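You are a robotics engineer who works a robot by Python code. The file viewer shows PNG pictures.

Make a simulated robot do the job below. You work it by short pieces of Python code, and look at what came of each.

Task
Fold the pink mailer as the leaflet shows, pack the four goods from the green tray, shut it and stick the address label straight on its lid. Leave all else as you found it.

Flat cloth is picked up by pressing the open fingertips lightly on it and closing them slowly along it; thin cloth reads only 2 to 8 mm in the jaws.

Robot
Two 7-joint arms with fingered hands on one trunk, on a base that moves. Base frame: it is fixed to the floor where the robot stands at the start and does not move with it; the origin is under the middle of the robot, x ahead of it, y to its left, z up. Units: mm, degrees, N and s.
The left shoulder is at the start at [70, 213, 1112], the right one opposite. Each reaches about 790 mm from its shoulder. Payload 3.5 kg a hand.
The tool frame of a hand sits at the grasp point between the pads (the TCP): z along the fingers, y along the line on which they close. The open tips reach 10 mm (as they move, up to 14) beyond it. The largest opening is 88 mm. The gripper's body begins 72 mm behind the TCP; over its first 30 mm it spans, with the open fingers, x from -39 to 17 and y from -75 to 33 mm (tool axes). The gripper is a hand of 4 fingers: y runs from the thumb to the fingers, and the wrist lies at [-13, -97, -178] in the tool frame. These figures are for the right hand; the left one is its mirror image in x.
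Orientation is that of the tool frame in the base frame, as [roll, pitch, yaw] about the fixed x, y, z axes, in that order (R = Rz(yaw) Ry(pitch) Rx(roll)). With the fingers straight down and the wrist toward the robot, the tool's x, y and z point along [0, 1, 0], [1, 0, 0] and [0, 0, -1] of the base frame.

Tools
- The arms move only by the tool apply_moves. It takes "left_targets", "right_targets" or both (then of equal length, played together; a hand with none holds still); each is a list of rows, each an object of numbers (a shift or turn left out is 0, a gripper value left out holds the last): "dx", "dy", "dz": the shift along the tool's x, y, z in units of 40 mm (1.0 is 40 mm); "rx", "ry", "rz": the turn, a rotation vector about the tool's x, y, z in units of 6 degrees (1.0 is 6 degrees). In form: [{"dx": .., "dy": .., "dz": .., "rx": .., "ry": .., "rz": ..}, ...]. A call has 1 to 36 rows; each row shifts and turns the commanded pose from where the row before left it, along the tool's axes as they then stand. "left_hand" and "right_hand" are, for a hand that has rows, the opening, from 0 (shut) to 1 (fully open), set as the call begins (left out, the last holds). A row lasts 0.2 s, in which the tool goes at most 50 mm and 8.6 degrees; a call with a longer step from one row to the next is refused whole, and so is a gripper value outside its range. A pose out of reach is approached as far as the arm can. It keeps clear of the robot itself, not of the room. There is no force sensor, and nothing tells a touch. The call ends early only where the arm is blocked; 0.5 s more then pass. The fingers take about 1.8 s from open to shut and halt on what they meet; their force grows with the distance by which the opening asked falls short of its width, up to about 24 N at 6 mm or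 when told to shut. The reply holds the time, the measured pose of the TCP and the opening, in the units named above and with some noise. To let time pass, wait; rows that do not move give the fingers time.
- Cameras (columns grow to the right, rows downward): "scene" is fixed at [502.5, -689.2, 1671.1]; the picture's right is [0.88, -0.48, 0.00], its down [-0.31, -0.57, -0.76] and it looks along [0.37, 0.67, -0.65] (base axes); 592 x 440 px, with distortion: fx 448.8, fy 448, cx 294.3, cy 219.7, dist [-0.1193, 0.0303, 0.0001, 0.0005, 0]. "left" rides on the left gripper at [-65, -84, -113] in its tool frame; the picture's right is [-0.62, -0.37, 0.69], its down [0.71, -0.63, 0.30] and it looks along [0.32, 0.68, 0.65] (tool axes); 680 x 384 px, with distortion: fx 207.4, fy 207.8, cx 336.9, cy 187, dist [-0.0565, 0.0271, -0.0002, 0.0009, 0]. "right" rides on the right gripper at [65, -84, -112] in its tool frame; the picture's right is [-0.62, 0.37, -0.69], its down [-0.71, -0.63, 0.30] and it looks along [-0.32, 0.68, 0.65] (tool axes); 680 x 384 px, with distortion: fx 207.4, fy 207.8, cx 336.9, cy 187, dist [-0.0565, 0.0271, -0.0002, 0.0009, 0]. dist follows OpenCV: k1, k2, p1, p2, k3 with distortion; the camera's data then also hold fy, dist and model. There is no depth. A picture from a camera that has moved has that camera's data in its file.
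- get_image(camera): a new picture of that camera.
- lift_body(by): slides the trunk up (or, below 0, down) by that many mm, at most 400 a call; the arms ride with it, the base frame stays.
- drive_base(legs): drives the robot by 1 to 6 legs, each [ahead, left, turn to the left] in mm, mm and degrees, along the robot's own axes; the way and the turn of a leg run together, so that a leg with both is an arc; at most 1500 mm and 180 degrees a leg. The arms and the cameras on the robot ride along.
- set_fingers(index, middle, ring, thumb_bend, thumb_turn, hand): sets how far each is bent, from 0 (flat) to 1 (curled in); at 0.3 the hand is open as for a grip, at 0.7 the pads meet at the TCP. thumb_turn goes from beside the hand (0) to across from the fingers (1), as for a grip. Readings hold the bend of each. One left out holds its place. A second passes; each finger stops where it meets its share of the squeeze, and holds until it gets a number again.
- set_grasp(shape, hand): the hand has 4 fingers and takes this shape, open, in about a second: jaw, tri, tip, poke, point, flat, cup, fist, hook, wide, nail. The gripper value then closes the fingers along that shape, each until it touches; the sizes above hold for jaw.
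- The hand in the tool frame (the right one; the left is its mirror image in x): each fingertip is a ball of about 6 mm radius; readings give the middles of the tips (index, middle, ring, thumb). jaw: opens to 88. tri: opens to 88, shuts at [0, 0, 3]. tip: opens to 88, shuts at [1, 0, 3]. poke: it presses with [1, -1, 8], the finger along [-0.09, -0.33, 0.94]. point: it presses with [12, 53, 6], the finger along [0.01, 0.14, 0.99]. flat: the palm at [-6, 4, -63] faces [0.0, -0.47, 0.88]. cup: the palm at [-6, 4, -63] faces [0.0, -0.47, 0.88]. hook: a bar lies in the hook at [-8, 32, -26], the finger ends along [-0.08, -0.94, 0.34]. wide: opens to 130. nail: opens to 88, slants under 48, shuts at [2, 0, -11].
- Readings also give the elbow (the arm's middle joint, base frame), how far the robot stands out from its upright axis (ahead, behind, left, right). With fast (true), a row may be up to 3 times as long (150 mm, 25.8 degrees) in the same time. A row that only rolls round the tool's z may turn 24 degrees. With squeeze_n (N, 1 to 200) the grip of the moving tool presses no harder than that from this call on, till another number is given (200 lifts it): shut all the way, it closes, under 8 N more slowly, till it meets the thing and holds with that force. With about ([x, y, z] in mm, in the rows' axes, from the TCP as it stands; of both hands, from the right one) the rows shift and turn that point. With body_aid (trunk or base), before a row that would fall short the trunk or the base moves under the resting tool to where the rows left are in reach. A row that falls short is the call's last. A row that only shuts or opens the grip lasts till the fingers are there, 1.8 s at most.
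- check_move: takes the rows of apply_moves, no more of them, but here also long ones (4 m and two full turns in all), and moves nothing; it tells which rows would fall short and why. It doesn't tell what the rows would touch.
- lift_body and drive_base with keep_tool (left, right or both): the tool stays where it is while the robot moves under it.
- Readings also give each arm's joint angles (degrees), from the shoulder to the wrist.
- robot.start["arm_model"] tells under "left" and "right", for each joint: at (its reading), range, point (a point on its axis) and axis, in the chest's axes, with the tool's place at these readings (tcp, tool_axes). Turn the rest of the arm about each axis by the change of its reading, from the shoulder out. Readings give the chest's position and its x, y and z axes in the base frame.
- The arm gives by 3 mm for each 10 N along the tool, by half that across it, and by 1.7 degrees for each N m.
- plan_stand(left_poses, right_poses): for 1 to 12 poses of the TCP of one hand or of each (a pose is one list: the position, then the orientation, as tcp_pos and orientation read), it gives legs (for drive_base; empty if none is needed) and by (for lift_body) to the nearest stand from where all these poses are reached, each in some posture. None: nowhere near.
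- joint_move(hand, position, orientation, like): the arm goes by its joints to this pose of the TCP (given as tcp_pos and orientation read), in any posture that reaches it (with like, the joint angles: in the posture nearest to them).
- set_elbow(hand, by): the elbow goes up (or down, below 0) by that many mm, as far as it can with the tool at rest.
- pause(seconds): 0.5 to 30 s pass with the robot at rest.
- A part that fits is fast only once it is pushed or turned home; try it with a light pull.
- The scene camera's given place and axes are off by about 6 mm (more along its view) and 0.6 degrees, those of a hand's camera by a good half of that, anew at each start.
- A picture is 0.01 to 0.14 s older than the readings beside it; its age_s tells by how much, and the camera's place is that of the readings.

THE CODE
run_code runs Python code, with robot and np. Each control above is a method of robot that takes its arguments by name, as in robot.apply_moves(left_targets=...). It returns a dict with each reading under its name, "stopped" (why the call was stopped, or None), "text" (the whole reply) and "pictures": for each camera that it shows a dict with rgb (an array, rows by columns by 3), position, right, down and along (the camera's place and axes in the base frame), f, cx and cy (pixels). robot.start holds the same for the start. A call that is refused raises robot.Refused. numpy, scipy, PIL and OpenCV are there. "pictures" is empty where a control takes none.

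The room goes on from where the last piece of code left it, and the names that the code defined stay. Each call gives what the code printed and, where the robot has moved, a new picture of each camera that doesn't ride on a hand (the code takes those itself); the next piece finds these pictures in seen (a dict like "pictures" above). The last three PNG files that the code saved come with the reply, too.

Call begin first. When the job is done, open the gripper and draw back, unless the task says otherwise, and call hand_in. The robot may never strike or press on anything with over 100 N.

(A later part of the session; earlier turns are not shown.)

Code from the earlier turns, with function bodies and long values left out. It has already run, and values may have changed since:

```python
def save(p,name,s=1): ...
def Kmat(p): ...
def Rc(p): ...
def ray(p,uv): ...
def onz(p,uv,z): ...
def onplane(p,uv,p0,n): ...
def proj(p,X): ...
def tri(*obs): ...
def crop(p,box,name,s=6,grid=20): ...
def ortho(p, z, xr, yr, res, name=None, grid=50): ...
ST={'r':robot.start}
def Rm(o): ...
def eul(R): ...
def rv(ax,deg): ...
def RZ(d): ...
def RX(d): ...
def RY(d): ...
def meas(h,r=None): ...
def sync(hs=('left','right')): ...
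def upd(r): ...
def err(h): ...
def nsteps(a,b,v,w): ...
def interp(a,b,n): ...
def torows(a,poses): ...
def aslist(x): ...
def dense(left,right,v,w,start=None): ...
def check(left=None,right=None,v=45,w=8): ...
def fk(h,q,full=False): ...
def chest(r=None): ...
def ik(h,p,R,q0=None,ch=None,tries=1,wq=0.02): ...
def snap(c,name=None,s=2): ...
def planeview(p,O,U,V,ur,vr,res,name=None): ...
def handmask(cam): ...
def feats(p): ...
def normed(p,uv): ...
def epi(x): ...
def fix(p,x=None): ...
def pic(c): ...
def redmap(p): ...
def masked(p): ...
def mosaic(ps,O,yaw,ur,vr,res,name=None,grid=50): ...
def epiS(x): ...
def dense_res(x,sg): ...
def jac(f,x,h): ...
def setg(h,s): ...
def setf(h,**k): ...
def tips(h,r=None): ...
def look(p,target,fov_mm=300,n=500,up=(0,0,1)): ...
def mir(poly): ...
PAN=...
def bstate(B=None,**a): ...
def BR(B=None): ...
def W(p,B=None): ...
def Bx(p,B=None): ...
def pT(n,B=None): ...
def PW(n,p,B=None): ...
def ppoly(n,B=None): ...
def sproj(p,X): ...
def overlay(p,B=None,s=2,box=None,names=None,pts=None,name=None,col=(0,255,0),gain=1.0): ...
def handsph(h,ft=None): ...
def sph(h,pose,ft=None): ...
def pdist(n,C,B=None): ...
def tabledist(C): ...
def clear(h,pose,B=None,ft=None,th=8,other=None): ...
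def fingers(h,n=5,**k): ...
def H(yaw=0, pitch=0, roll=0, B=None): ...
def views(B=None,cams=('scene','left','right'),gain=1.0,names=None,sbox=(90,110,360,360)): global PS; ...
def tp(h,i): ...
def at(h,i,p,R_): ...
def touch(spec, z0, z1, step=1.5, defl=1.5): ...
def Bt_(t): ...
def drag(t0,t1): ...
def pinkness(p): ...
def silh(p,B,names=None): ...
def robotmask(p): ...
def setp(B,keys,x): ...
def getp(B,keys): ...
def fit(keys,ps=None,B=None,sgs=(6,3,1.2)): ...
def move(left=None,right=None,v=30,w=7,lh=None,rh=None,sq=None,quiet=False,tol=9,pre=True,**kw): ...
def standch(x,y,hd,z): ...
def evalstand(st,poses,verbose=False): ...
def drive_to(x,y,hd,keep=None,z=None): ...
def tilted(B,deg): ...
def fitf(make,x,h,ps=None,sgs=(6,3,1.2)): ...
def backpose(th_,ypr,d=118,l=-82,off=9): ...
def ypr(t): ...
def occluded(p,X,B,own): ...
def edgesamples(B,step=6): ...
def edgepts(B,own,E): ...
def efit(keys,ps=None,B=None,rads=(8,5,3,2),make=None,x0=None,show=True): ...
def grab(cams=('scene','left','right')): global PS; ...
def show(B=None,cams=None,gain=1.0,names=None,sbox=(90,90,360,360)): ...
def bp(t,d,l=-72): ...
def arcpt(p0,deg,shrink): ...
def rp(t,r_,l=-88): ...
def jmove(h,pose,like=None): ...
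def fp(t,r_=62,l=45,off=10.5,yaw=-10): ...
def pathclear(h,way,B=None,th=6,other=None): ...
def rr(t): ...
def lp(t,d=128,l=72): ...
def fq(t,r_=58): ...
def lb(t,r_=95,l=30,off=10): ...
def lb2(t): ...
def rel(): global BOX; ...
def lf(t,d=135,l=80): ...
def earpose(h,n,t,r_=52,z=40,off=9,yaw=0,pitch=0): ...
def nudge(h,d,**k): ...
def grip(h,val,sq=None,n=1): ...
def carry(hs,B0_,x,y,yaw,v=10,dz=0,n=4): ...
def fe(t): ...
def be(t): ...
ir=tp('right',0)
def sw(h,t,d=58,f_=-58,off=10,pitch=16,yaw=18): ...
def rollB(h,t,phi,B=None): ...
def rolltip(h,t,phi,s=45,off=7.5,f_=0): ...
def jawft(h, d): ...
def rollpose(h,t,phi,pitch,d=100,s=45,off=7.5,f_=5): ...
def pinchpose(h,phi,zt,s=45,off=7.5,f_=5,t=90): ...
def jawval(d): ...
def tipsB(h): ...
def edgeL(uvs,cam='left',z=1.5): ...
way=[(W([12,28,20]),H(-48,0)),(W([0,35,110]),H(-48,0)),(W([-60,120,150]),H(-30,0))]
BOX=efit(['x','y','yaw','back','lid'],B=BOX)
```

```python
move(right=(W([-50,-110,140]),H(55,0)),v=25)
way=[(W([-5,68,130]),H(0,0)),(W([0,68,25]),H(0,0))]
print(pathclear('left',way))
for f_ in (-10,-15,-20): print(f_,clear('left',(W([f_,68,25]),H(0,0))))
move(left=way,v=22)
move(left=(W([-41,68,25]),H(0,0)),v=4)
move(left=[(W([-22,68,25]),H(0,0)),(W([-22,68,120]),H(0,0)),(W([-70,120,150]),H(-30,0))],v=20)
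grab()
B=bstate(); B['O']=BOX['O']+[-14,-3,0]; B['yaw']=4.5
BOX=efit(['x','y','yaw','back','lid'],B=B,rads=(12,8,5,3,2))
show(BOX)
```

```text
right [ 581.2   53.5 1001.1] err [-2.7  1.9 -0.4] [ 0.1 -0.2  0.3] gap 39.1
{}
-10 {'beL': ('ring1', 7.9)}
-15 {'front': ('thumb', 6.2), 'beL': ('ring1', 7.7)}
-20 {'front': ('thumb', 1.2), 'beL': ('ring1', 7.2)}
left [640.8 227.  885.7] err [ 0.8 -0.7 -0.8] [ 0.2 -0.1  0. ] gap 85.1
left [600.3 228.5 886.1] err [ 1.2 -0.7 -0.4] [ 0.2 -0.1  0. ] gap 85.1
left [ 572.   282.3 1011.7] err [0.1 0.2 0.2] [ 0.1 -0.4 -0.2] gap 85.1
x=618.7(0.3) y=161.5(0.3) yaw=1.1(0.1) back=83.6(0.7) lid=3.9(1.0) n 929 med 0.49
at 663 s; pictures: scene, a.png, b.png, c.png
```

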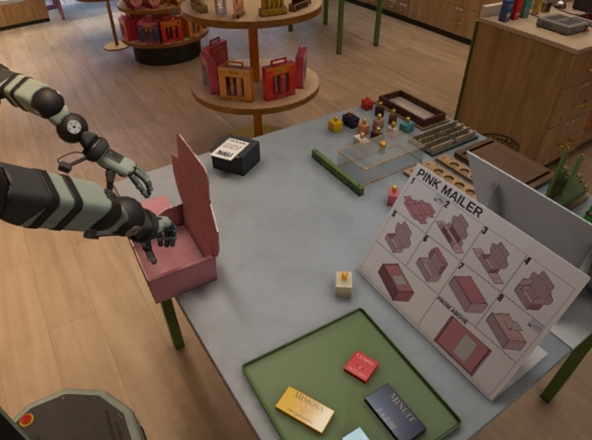

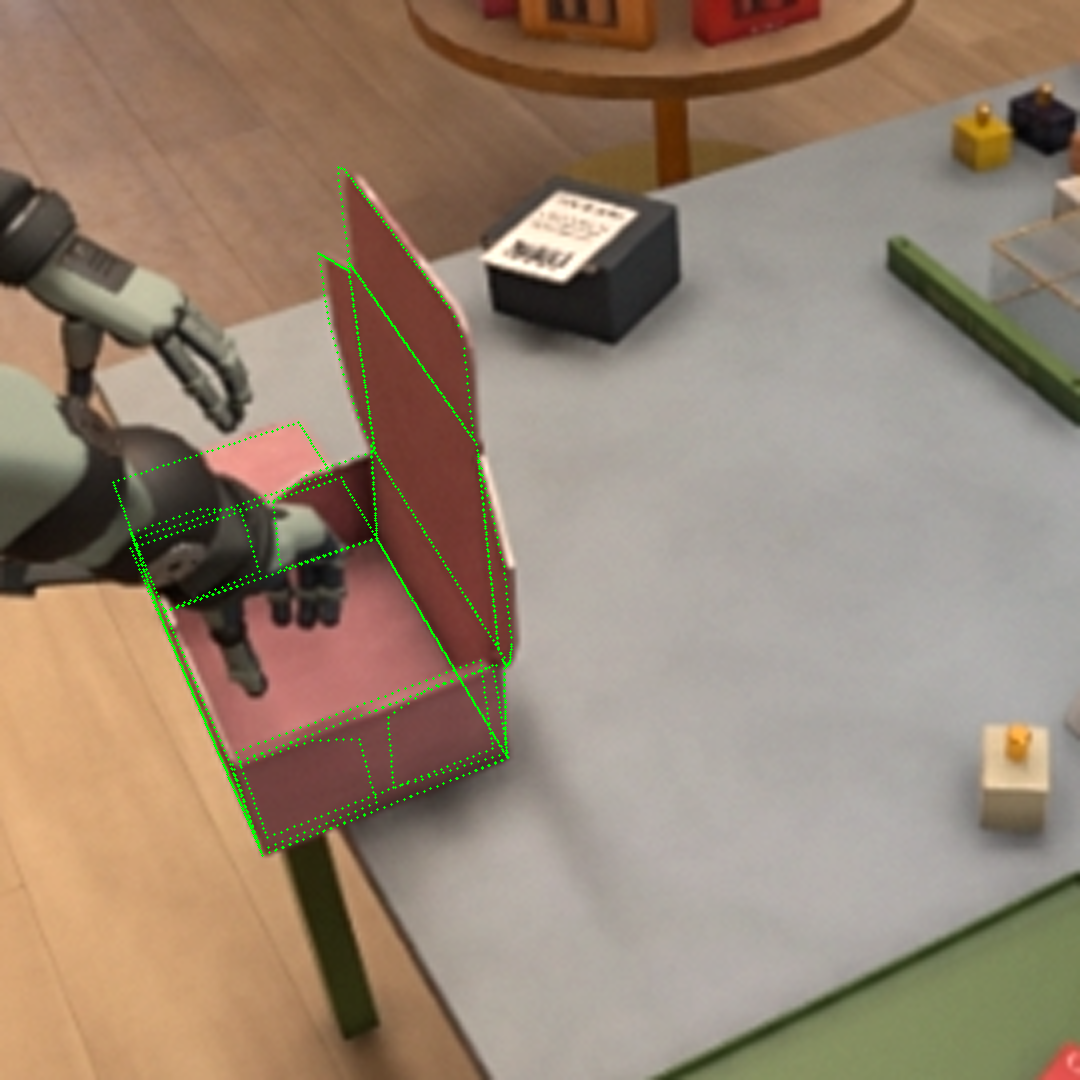

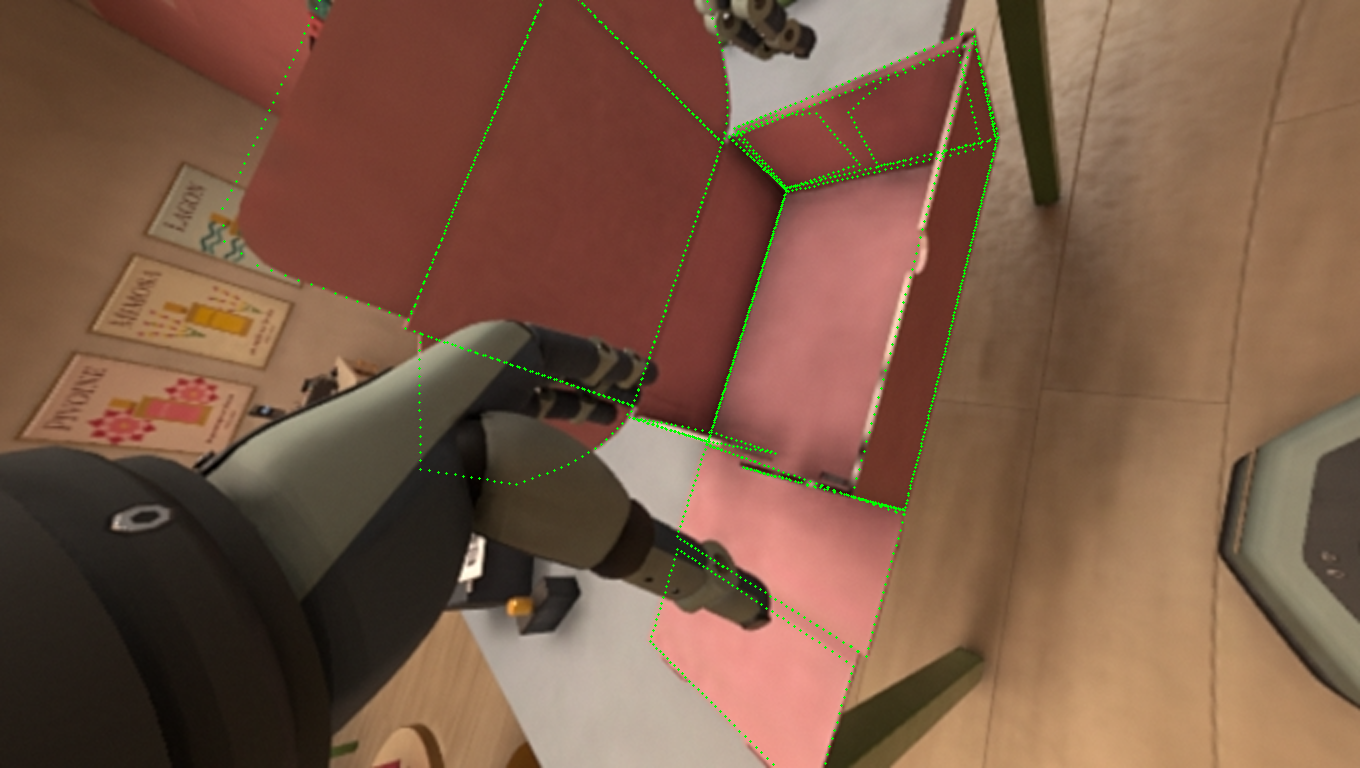

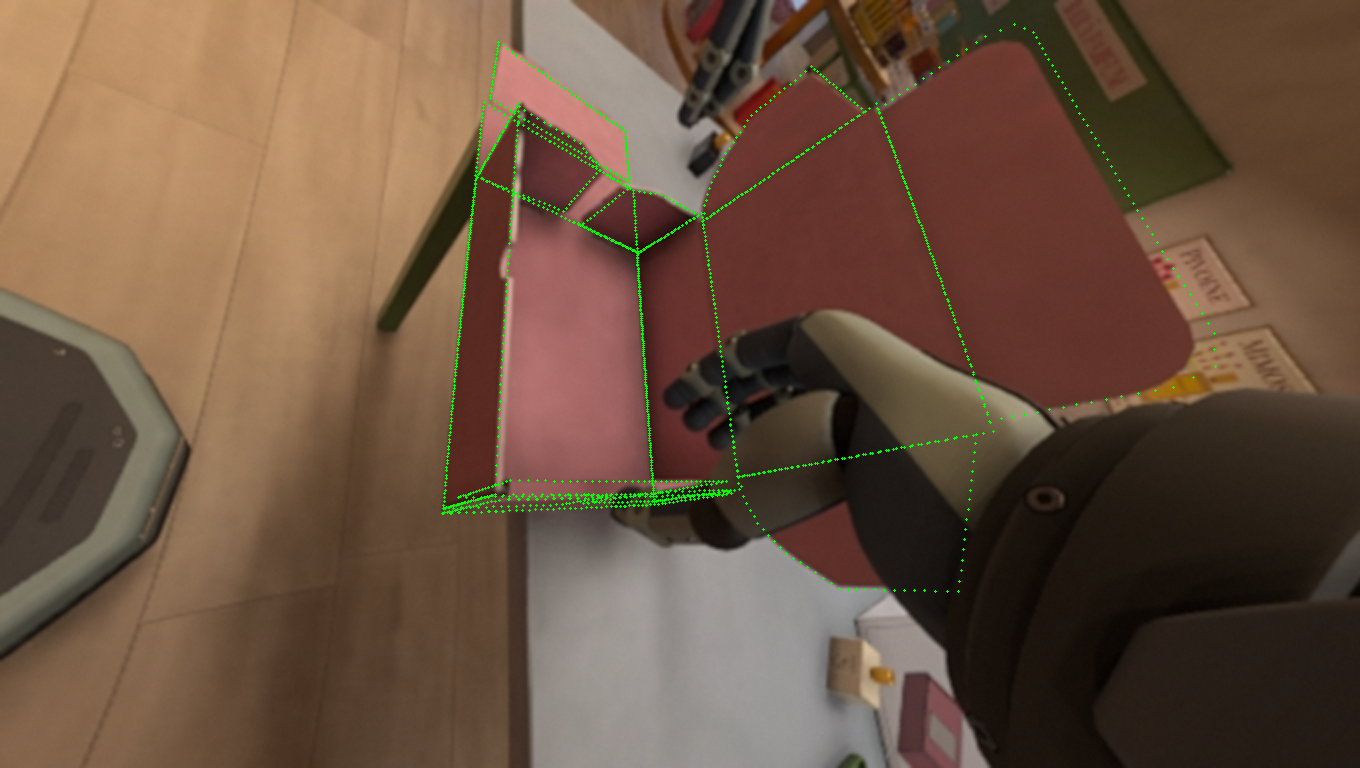

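```python
PAN['tuck']=('lid',(304,0),(0,-1),[(304,-103),(304,103),(354,103),(365,98),(369,86),(369,-86),(365,-98),(354,-103)])
il=np.array(ir)*[-1,1,1]; print(ir,il)
RH=(W([12,-28,1]),H(48,0))
Pa=[('left',sw('left',t,f_=-60)) for t in (-10,30,60)]+[('left',sw('left',92,f_=-45,yaw=25))]+[('right',RH)]
Pb=[('left',rollpose('left',52,0,50)),('left',rollpose('left',90,0,45)),('left',rollpose('left',90,85,35)),('left',pinchpose('left',180,25)[0]),('right',RH)]
res=[]
for x in (10,40,70,100):
  for y in (150,195,240):
    for hd in (0,):
      for z in (1100,1160,1210):
        a,b=round(evalstand((x,y,hd,z),Pa)),round(evalstand((x,y,hd,z),Pb)); res.append((min(a,b),a,b,x,y,hd,z))
print(sorted(res)[::-1][:12])
```

```text
[  8.5  79.2 -18.3] [ -8.5  79.2 -18.3]
[(14, 14, 30, 70, 240, 0, 1210), (13, 13, 22, 70, 195, 0, 1210), (13, 13, 19, 10, 240, 0, 1100), (12, 12, 26, 40, 240, 0, 1160), (11, 11, 16, 40, 195, 0, 1160), (10, 19, 10, 40, 240, 0, 1210), (10, 10, 38, 100, 240, 0, 1210), (8, 8, 32, 100, 195, 0, 1210), (8, 8, 26, 100, 150, 0, 1210), (7, 7, 38, 70, 240, 0, 1160), (7, 7, 36, 40, 240, 0, 1100), (6, 6, 32, 70, 195, 0, 1160)]
at 663 s; pictures: none, as the robot has not moved
```

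```python
print(sorted(res,key=lambda r:-r[1])[:5]); print(sorted(res,key=lambda r:-r[2])[:5])
move(left=(W([-130,190,130]),H(-18,10)),right=(W([-20,-40,130]),H(48,0)),rh=1.0,v=25)
drive_to(30,200,0,keep='both',z=1205)
setg('left','poke'); fingers('left',index=0.02)
il=tp('left',0); print(il)
print(evalstand((*ST['r']['robot x, y, heading'],ST['r']['chest position'][2]),Pa,verbose=True))
```

```text
[(-12, 24, -12, 10, 240, 0, 1210), (-30, 23, -30, 10, 150, 0, 1210), (-20, 23, -20, 10, 195, 0, 1210), (10, 19, 10, 40, 240, 0, 1210), (-4, 18, -4, 10, 240, 0, 1160)]
[(-25, -25, 40, 100, 240, 0, 1100), (1, 1, 39, 70, 240, 0, 1100), (2, 2, 39, 100, 240, 0, 1160), (7, 7, 38, 70, 240, 0, 1160), (10, 10, 38, 100, 240, 0, 1210)]
Traceback (most recent call last):
  File "code97", line 3, in <module>
    move(left=(W([-130,190,130]),H(-18,10)),right=(W([-20,-40,130]),H(48,0)),rh=1.0,v=25)
    ~~~~^^^^^^^^^^^^^^^^^^^^^^^^^^^^^^^^^^^^^^^^^^^^^^^^^^^^^^^^^^^^^^^^^^^^^^^^^^^^^^^^^
  File "code25", line 9, in move
    if 'every row is in reach' not in t: raise RuntimeError(t[:500])
                                         ^^^^^^^^^^^^^^^^^^^^^^^^^^^
RuntimeError: left hand would fall short: row 4, 5 (row 4: joint 4 at its end (1 is at the shoulder); short by 19.0 mm and 3.0 degrees; the last pose is in reach with the trunk moved by -150.0 mm; with body_aid the robot looks for a place from which the rows are in reach)
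left fingertips at the last pose, as now bent (base frame): [[531.0, 330.0, 997.0], [536.0, 343.0, 997.0], [539.0, 357.0, 999.0], [439.0, 363.0, 981.0]]
right fingertips at the last pose, as now bent (base frame): [[611.0, 144.0, 988.0], [62
at 663 s; pictures: scene
```

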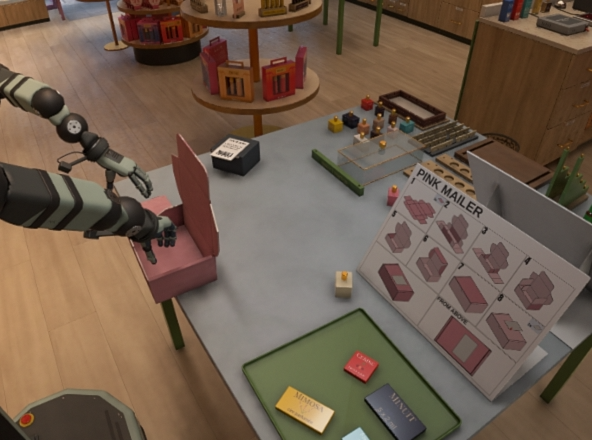

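```python
drive_to(20,225,0,keep='both',z=1210)
move(left=(W([-150,190,110]),H(-18,10)),right=(W([-20,-40,130]),H(48,0)),rh=1.0,v=25)
setg('left','poke'); fingers('left',index=0.02)
il=tp('left',0); print(il)
print(evalstand((*ST['r']['robot x, y, heading'],ST['r']['chest position'][2]),Pa,verbose=True))
grab(); BOX=efit(['x','y','yaw'],B=BOX); show(BOX)
```

```text
[18.7, 222.1, -0.6] [25.8, 223.6, 1208.3] [('left', array([ 1.2, -0.7, -0.6])), ('right', array([-0.4, -0.1, -1. ]))]
left [464.9 350.6 971.4] err [-0.2  1.9 -0.1] [-0.4  0.1  0. ] gap 85.1
right [600.6 122.5 991.6] err [1.2 1.3 0.1] [ 0.  -0.1  0. ] gap 87.8
left [0.0, 0.93, 0.95, 1.0, 0.99] [[-9.0, 79.8, -20.0], [8.0, -2.5, -39.7], [20.7, -6.2, -45.6], [-7.2, -2.3, -34.1]]
[ -9.   79.8 -20. ]
left [ 85.1  39.4  32.9 112.5 -26.5  49.9 -82.2] 0.0 31
left [ 92.2  43.2  34.4 119.5 -18.4  51.3 -78.8] 0.0 24
left [ 95.5  42.4  38.7 123.   -7.9  54.4 -71.3] 0.0 21
left [ 98.6  40.1  40.6 119.3  -2.8  45.6 -69.6] 0.0 25
right [102.2   8.4  20.8  68.4  -8.6 -13.4 -53.9] 0.0 31
21.026271056577883
x=619.6(0.2) y=161.2(0.3) yaw=1.1(0.1) n 883 med 0.49
at 677 s; pictures: scene, a.png, b.png, c.png
```

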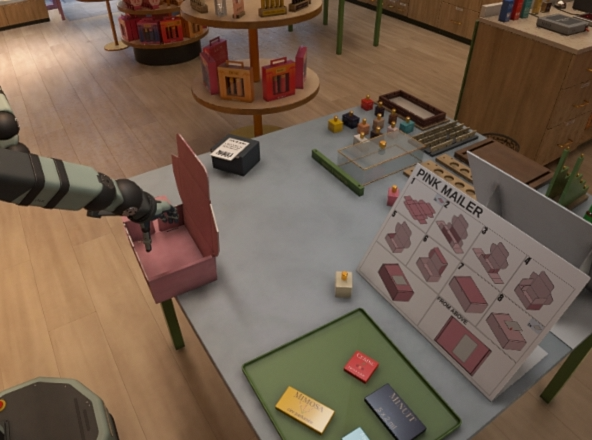

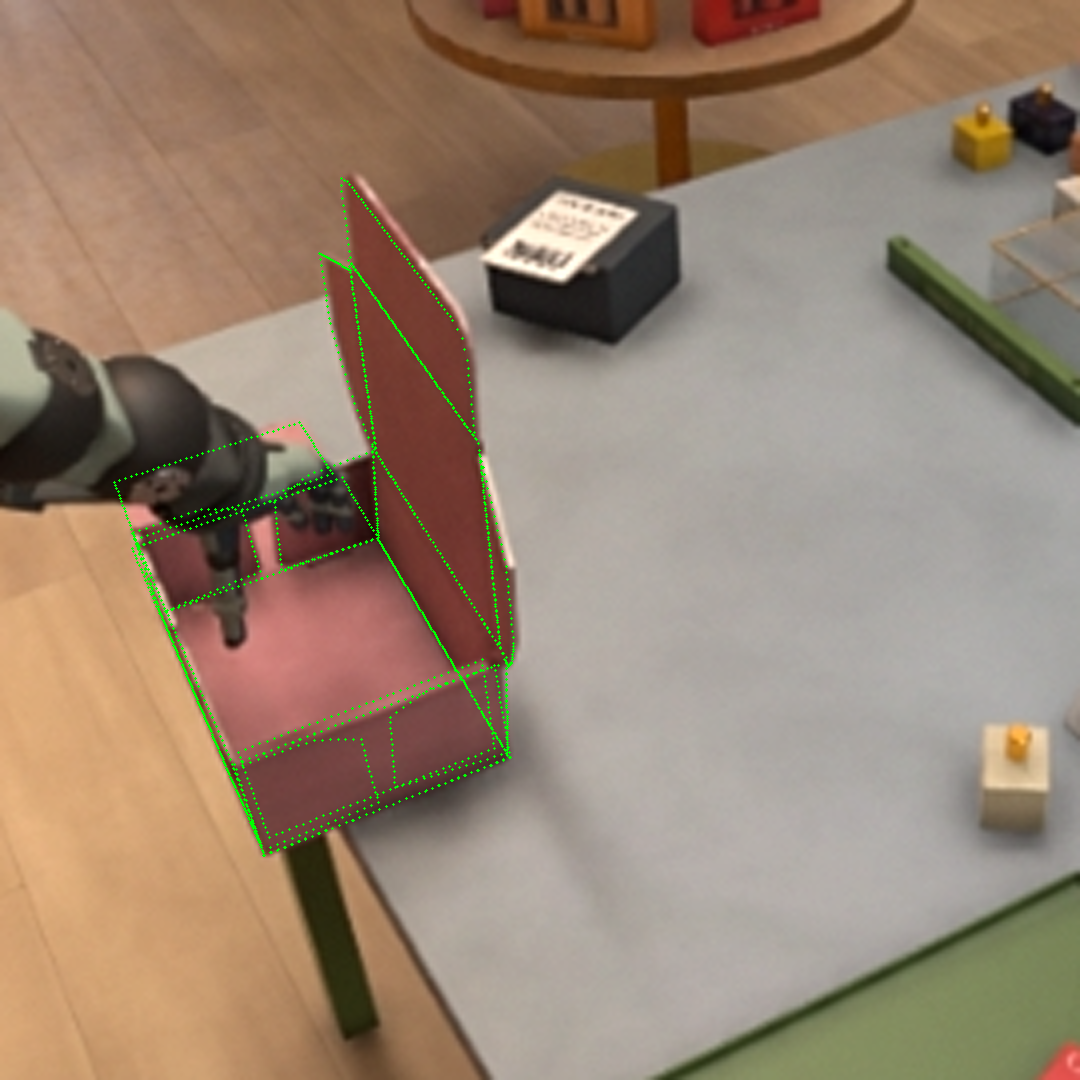

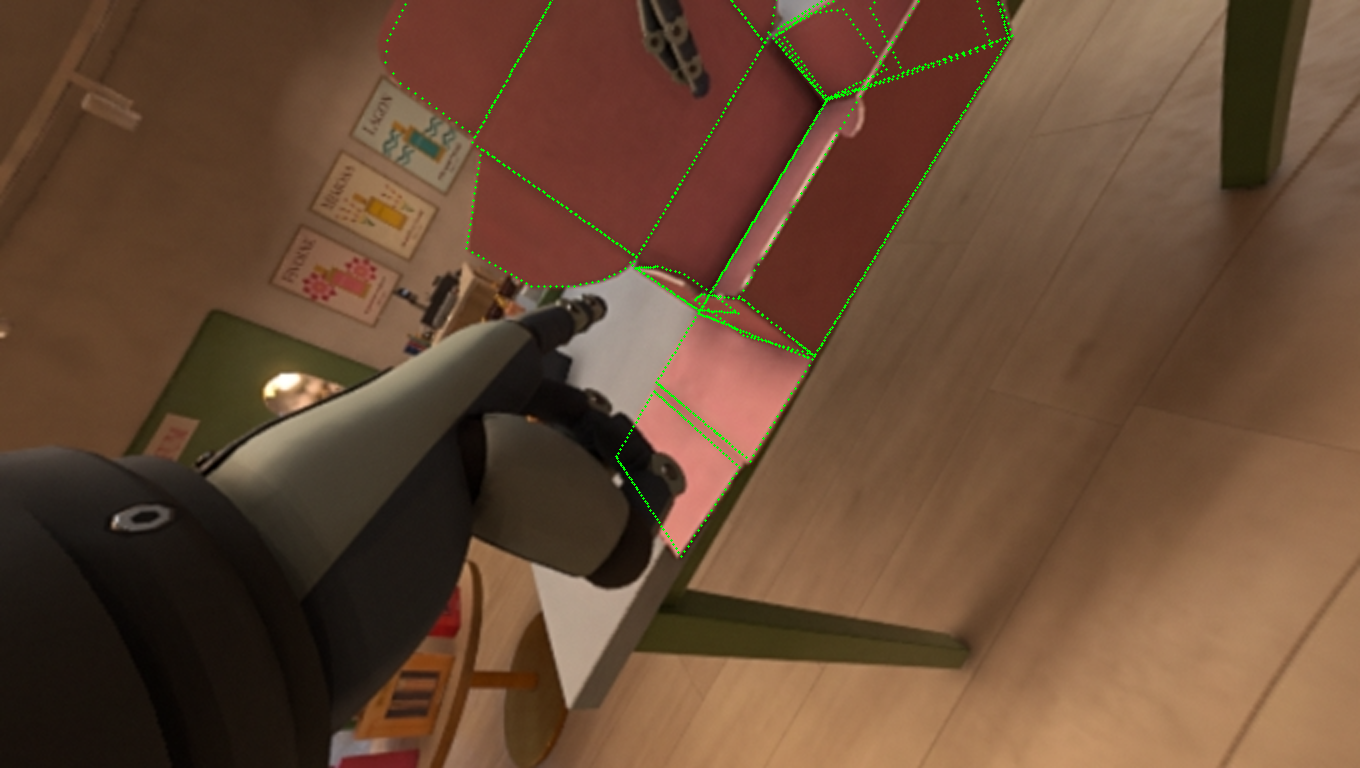

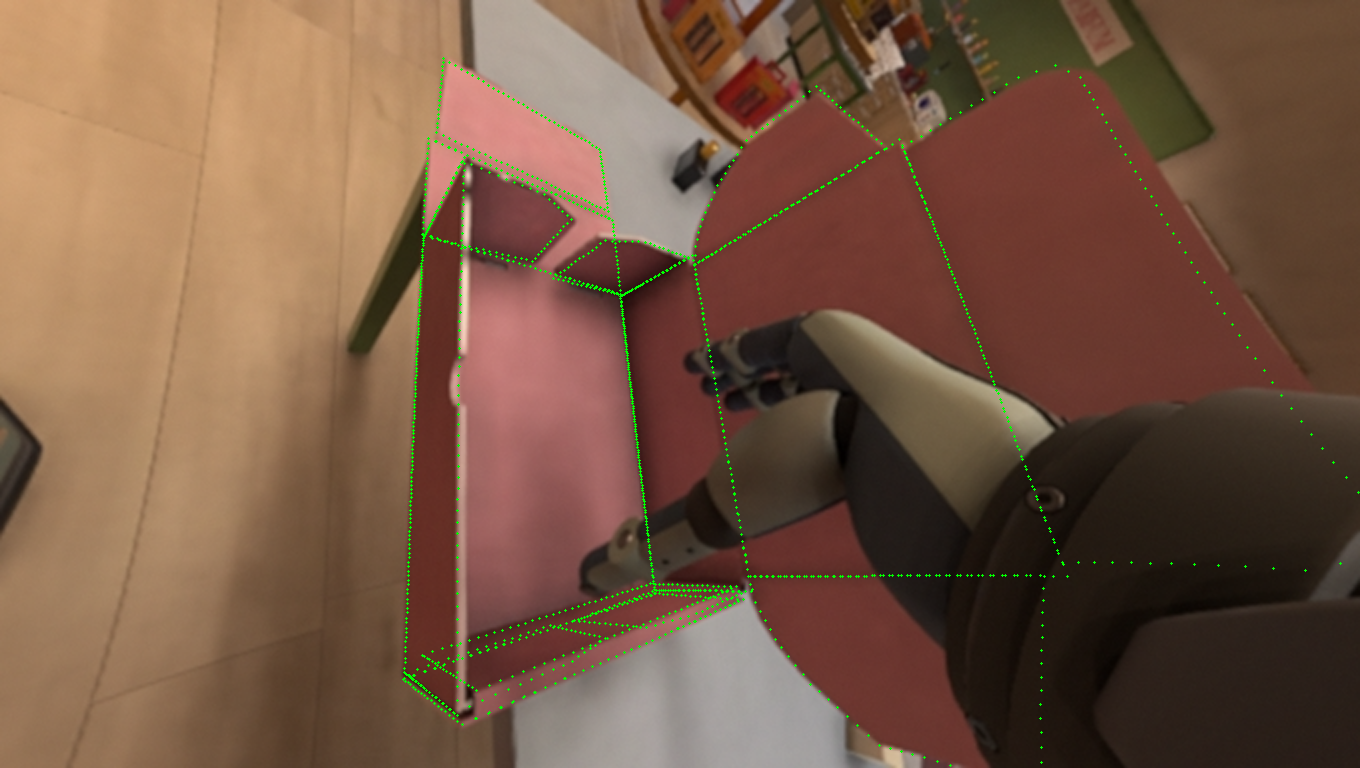

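```python
PAN['tuck']=('lid',(304,0),(0,-1),[(304,-103),(304,103),(358,103),(369,98),(373,86),(373,-86),(369,-98),(358,-103)])
RH=(W([12,-26,1]),H(48,0))
wayR=[(W([5,-26,110]),H(48,0)),(W([12,-26,18]),H(48,0))]
print(pathclear('right',wayR))
p0=sw('left',-12,f_=-60); pm=(p0[0]+[-45,0,0],p0[1]); pu=(pm[0]+[0,0,70],p0[1])
print(pathclear('left',[pu,pm,p0]))
move(right=wayR,v=20); move(right=RH,v=8,tol=13)
move(left=[pu,pm,p0],v=20)
print(tipsB('left')[0])
move(left=[sw('left',t,f_=f_) for t,f_ in [(0,-60),(10,-59),(20,-56),(30,-54),(42,-52),(55,-50)]],v=8)
grab(); B=efit(['x','y','yaw','soL','duL'],B=bstate(soL=52)); show(B)
```

```text
{}
{'soL': ('index', -6.0, 0.9565217391304348)}
right [630.5 135.8 880. ] err [-1.6  0.4  0.5] [ 0.1 -0.2 -0. ] gap 87.8
right [632.9 136.6 870.7] err [0.8 1.2 8.2] [ 0.7 -1.2 -0.1] gap 86.2
left [488.9 364.6 799.8] err [-1.8  1.7  1.4] [-0.1 -0.3  0.2] gap 68.3
[-61.9 175.6 -20.1]
left [500.4 351.2 861.9] err [-0.6  1.3 -0.2] [-0.2 -0.3  0.3] gap 70.9
x=621.1(0.2) y=161.7(0.4) yaw=1.0(0.1) soL=53.8(0.4) duL=2.1(2.8) n 587 med 0.5
at 689 s; pictures: scene, a.png, b.png, c.png
```

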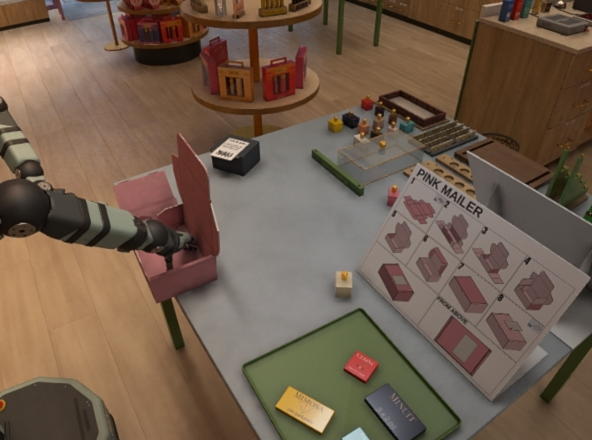

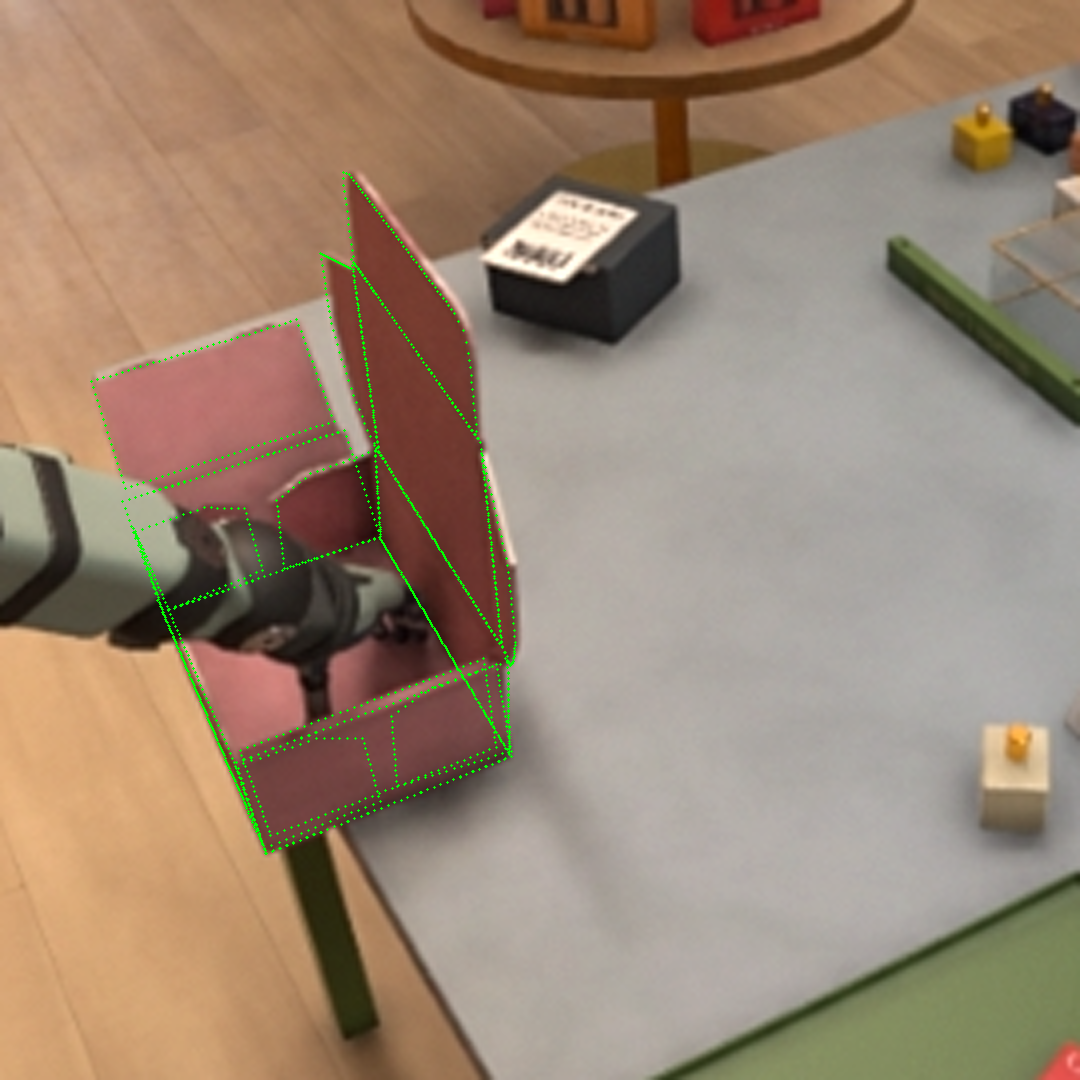

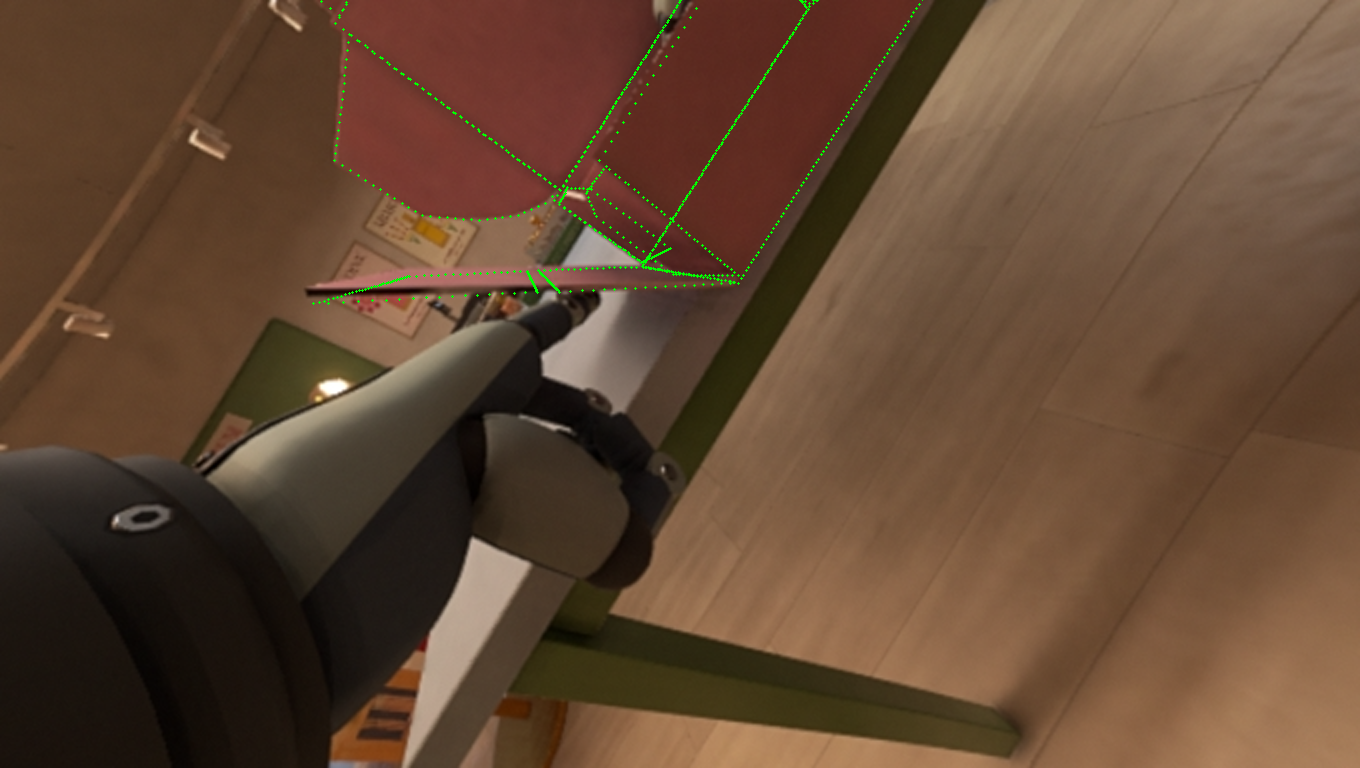

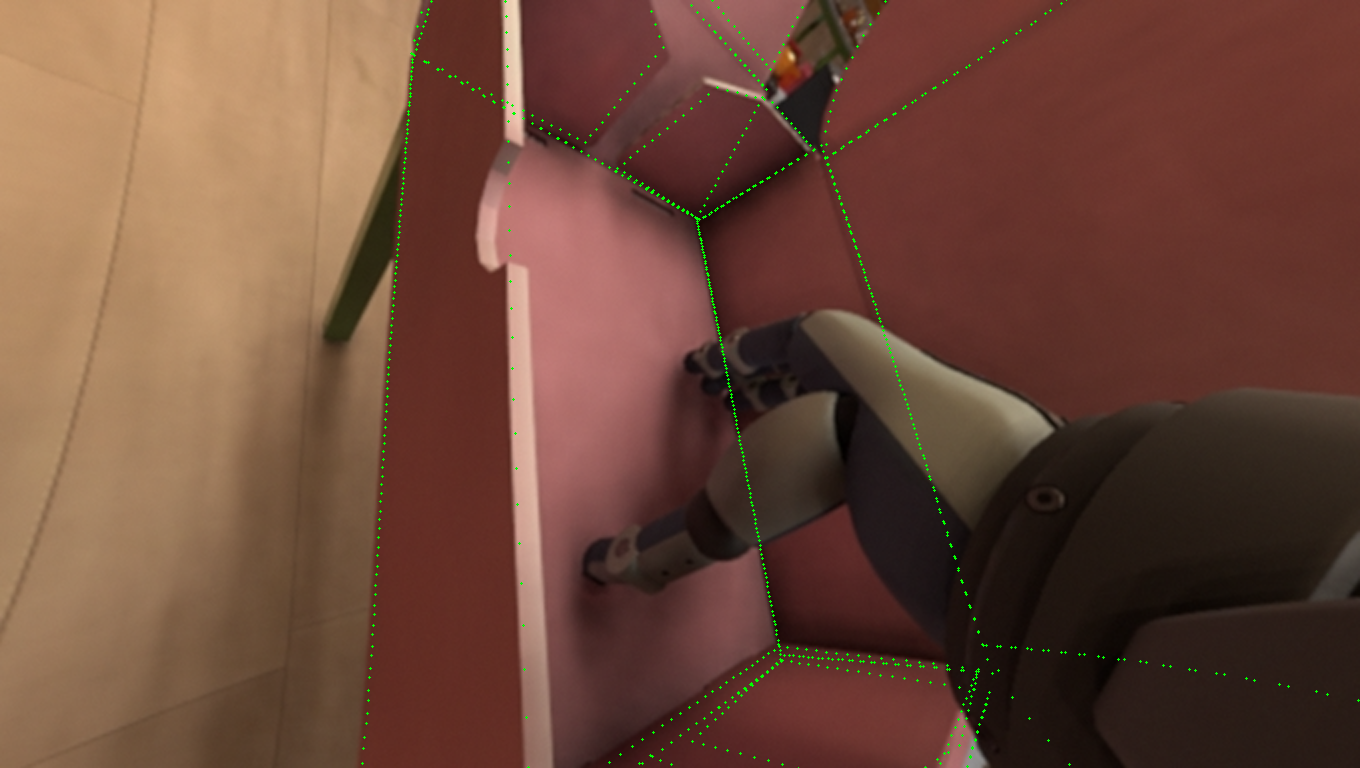

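```python
BOX=bstate(B,soL=54,duL=1)
move(left=[sw('left',t,f_=f_,yaw=y) for t,f_,y in [(65,-48,20),(75,-46,23),(84,-45,25),(92,-45,25)]],v=7)
grab(); B=efit(['x','y','yaw','soL','stL'],B=bstate(soL=88)); show(B)
```

```text
left [512.4 327.8 878.6] err [-0.2  2.7  0. ] [-0.2 -0.   0.1] gap 64.5
x=620.6(0.4) y=163.4(0.3) yaw=1.0(0.2) soL=84.7(0.9) stL=14.1(2.5) n 486 med 0.49
at 695 s; pictures: scene, a.png, b.png, c.png
```

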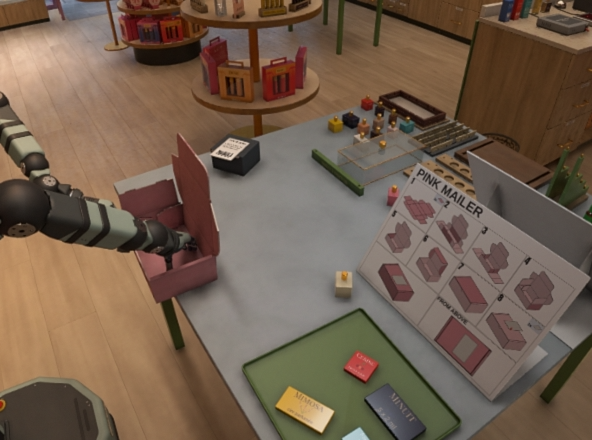

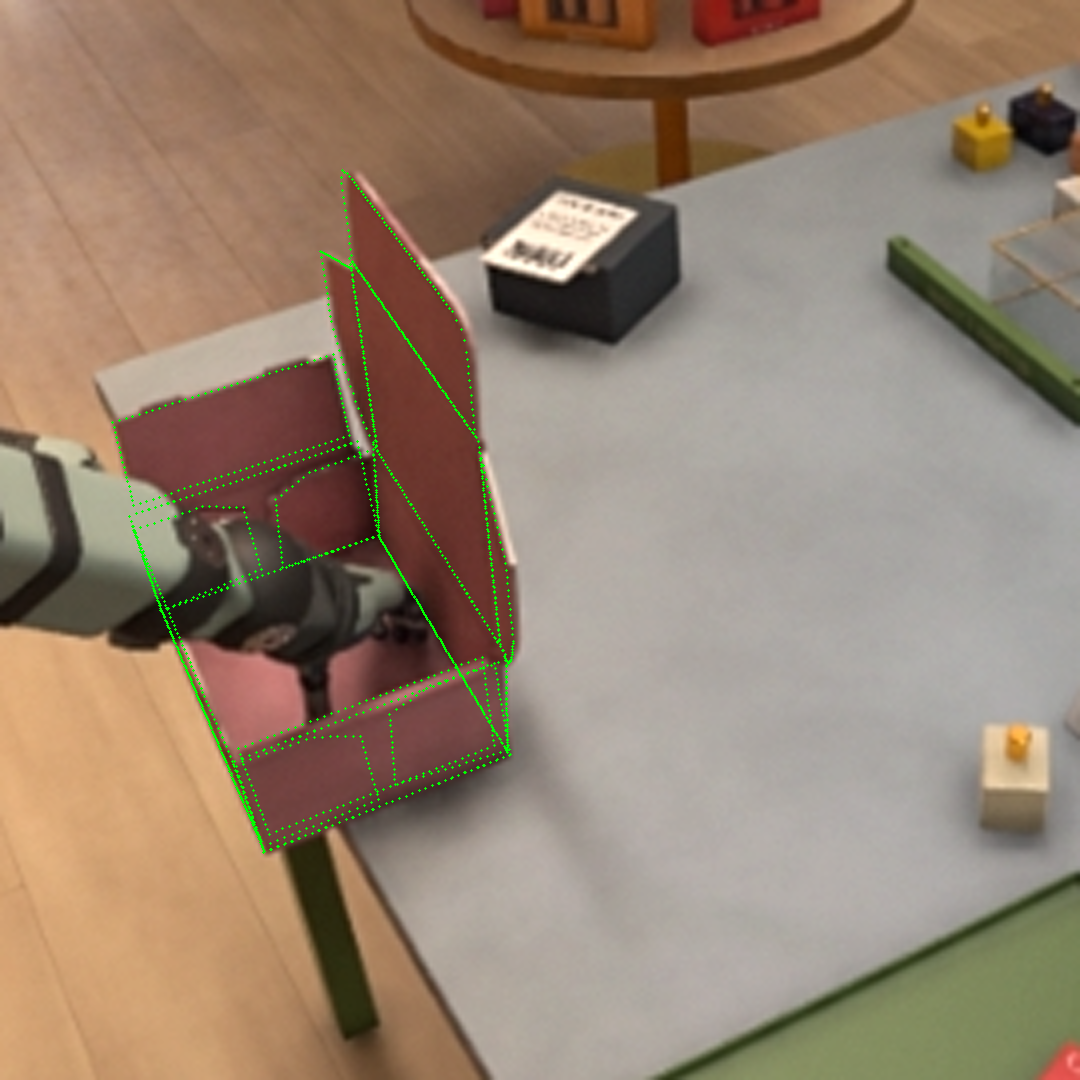

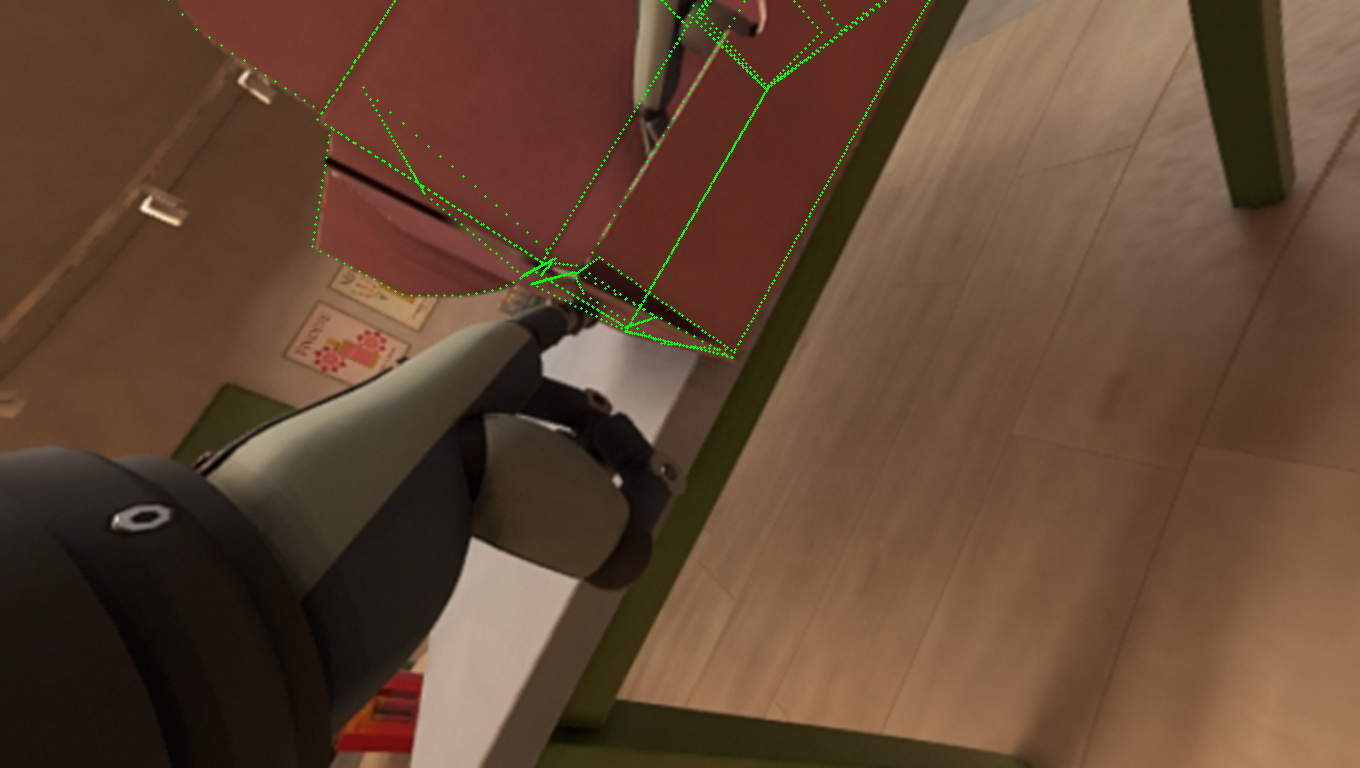

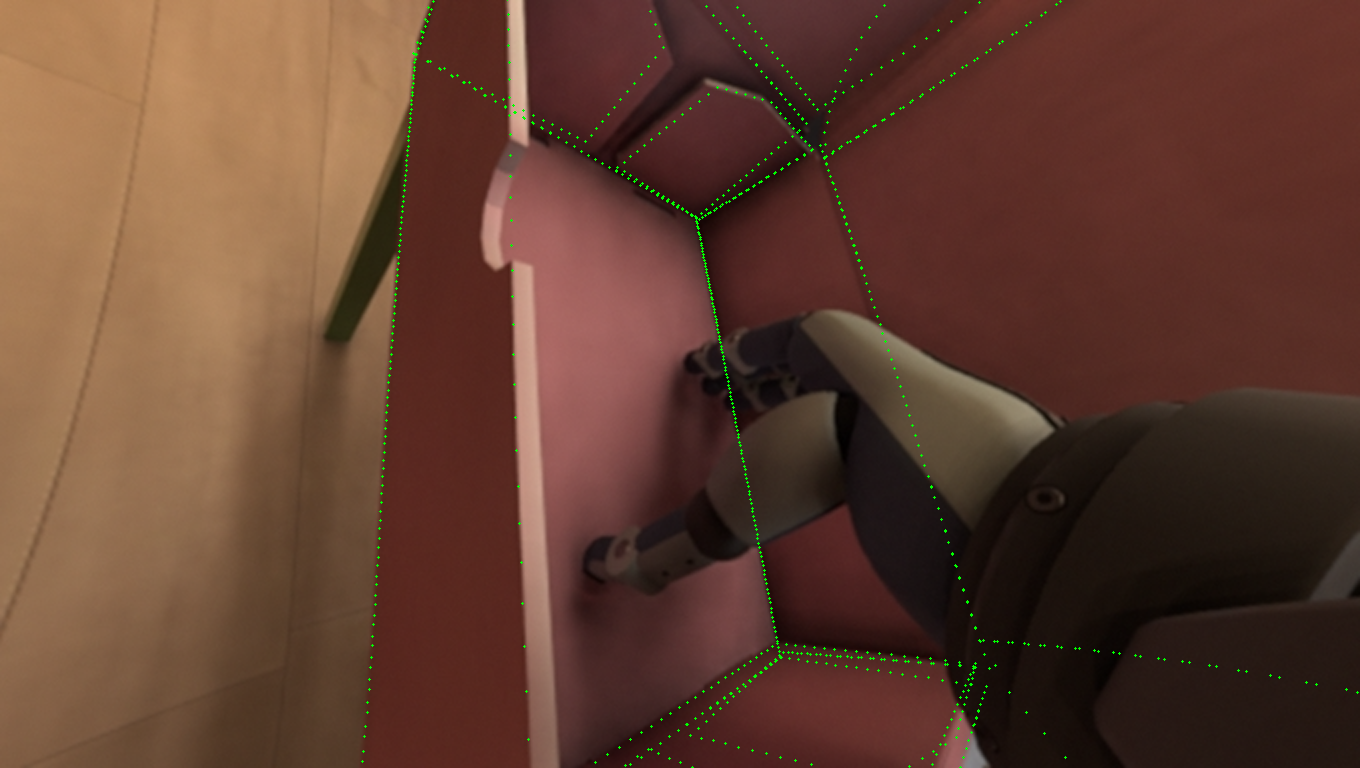

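```python
move(left=[sw('left',t,f_=-45,yaw=25) for t in (80,70,60,50,42)],v=14)
nudge('left',[-10,55,35])
move(right=(W([8,-26,30]),H(48,0)),v=14,tol=13)
drive_to(85,235,0,keep='both',z=1165)
grab()
BOX=efit(['x','y','yaw','soL'],B=bstate(soL=62))
RH=(W([11,-26,1]),H(48,0))
move(right=[(W([11,-26,18]),H(48,0)),RH],v=10,tol=13)
nudge('left',[5,25,45])
setg('left','jaw'); grip('left',1.0)
p0=rollpose('left',48,0,50)
pm=(p0[0]+[-30,40,20],p0[1])
print(pathclear('left',[pm,p0],BOX))
move(left=[pm,p0],v=25)
print(ST['r']['left_joint angles'],ST['r']['left_fingertips'])
grab(); B=efit(['x','y','yaw','soL'],B=BOX); show(B)
```

```text
left [512.2 368.6 851.9] err [0.3 1.7 0.2] [ 0.  -0.2  0.1] gap 67.4
left [502.8 422.2 886. ] err [ 0.9  0.3 -0.7] [-0.2 -0.1 -0.1] gap 67.4
right [628.8 135.8 892.9] err [-0.7  0.   1.4] [ 0.1 -0.2  0.2] gap 83.6
 [86.1, 239.3, 0.5] [90.1, 238.5, 1166.9] [('left', array([-0.4,  0.8, -0.5])), ('right', array([-0.5,  1.1,  1.8]))]
x=621.1(0.3) y=162.6(0.3) yaw=1.1(0.1) soL=60.3(0.3) n 619 med 0.49
right [632.3 137.9 870. ] err [-0.4  1.   7.5] [ 0.9 -1.3  0.1] gap 81.2
left [507.  448.  931.4] err [0.5 0.3 0.2] [ 0.1 -0.1 -0. ] gap 67.2
left gap 86.0 [[-4.1, 48.4, 1.9], [8.7, 49.9, 2.5], [23.4, 50.0, -0.5], [-0.5, -50.0, 1.2]]
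{}
left [613.1 410.3 917.8] err [0.9 1.1 0.3] [-0.2  0.1  0.2] gap 86.0
[69.4, 46.4, 74.9, 59.8, -30.1, -73.0, -92.2] [[-4.1, 48.4, 1.9], [8.7, 49.9, 2.5], [23.4, 50.0, -0.5], [-0.5, -50.0, 1.2]]
x=621.0(0.4) y=163.7(0.3) yaw=1.2(0.2) soL=63.6(1.0) n 455 med 0.49
at 717 s; pictures: scene, a.png, b.png, c.png
```

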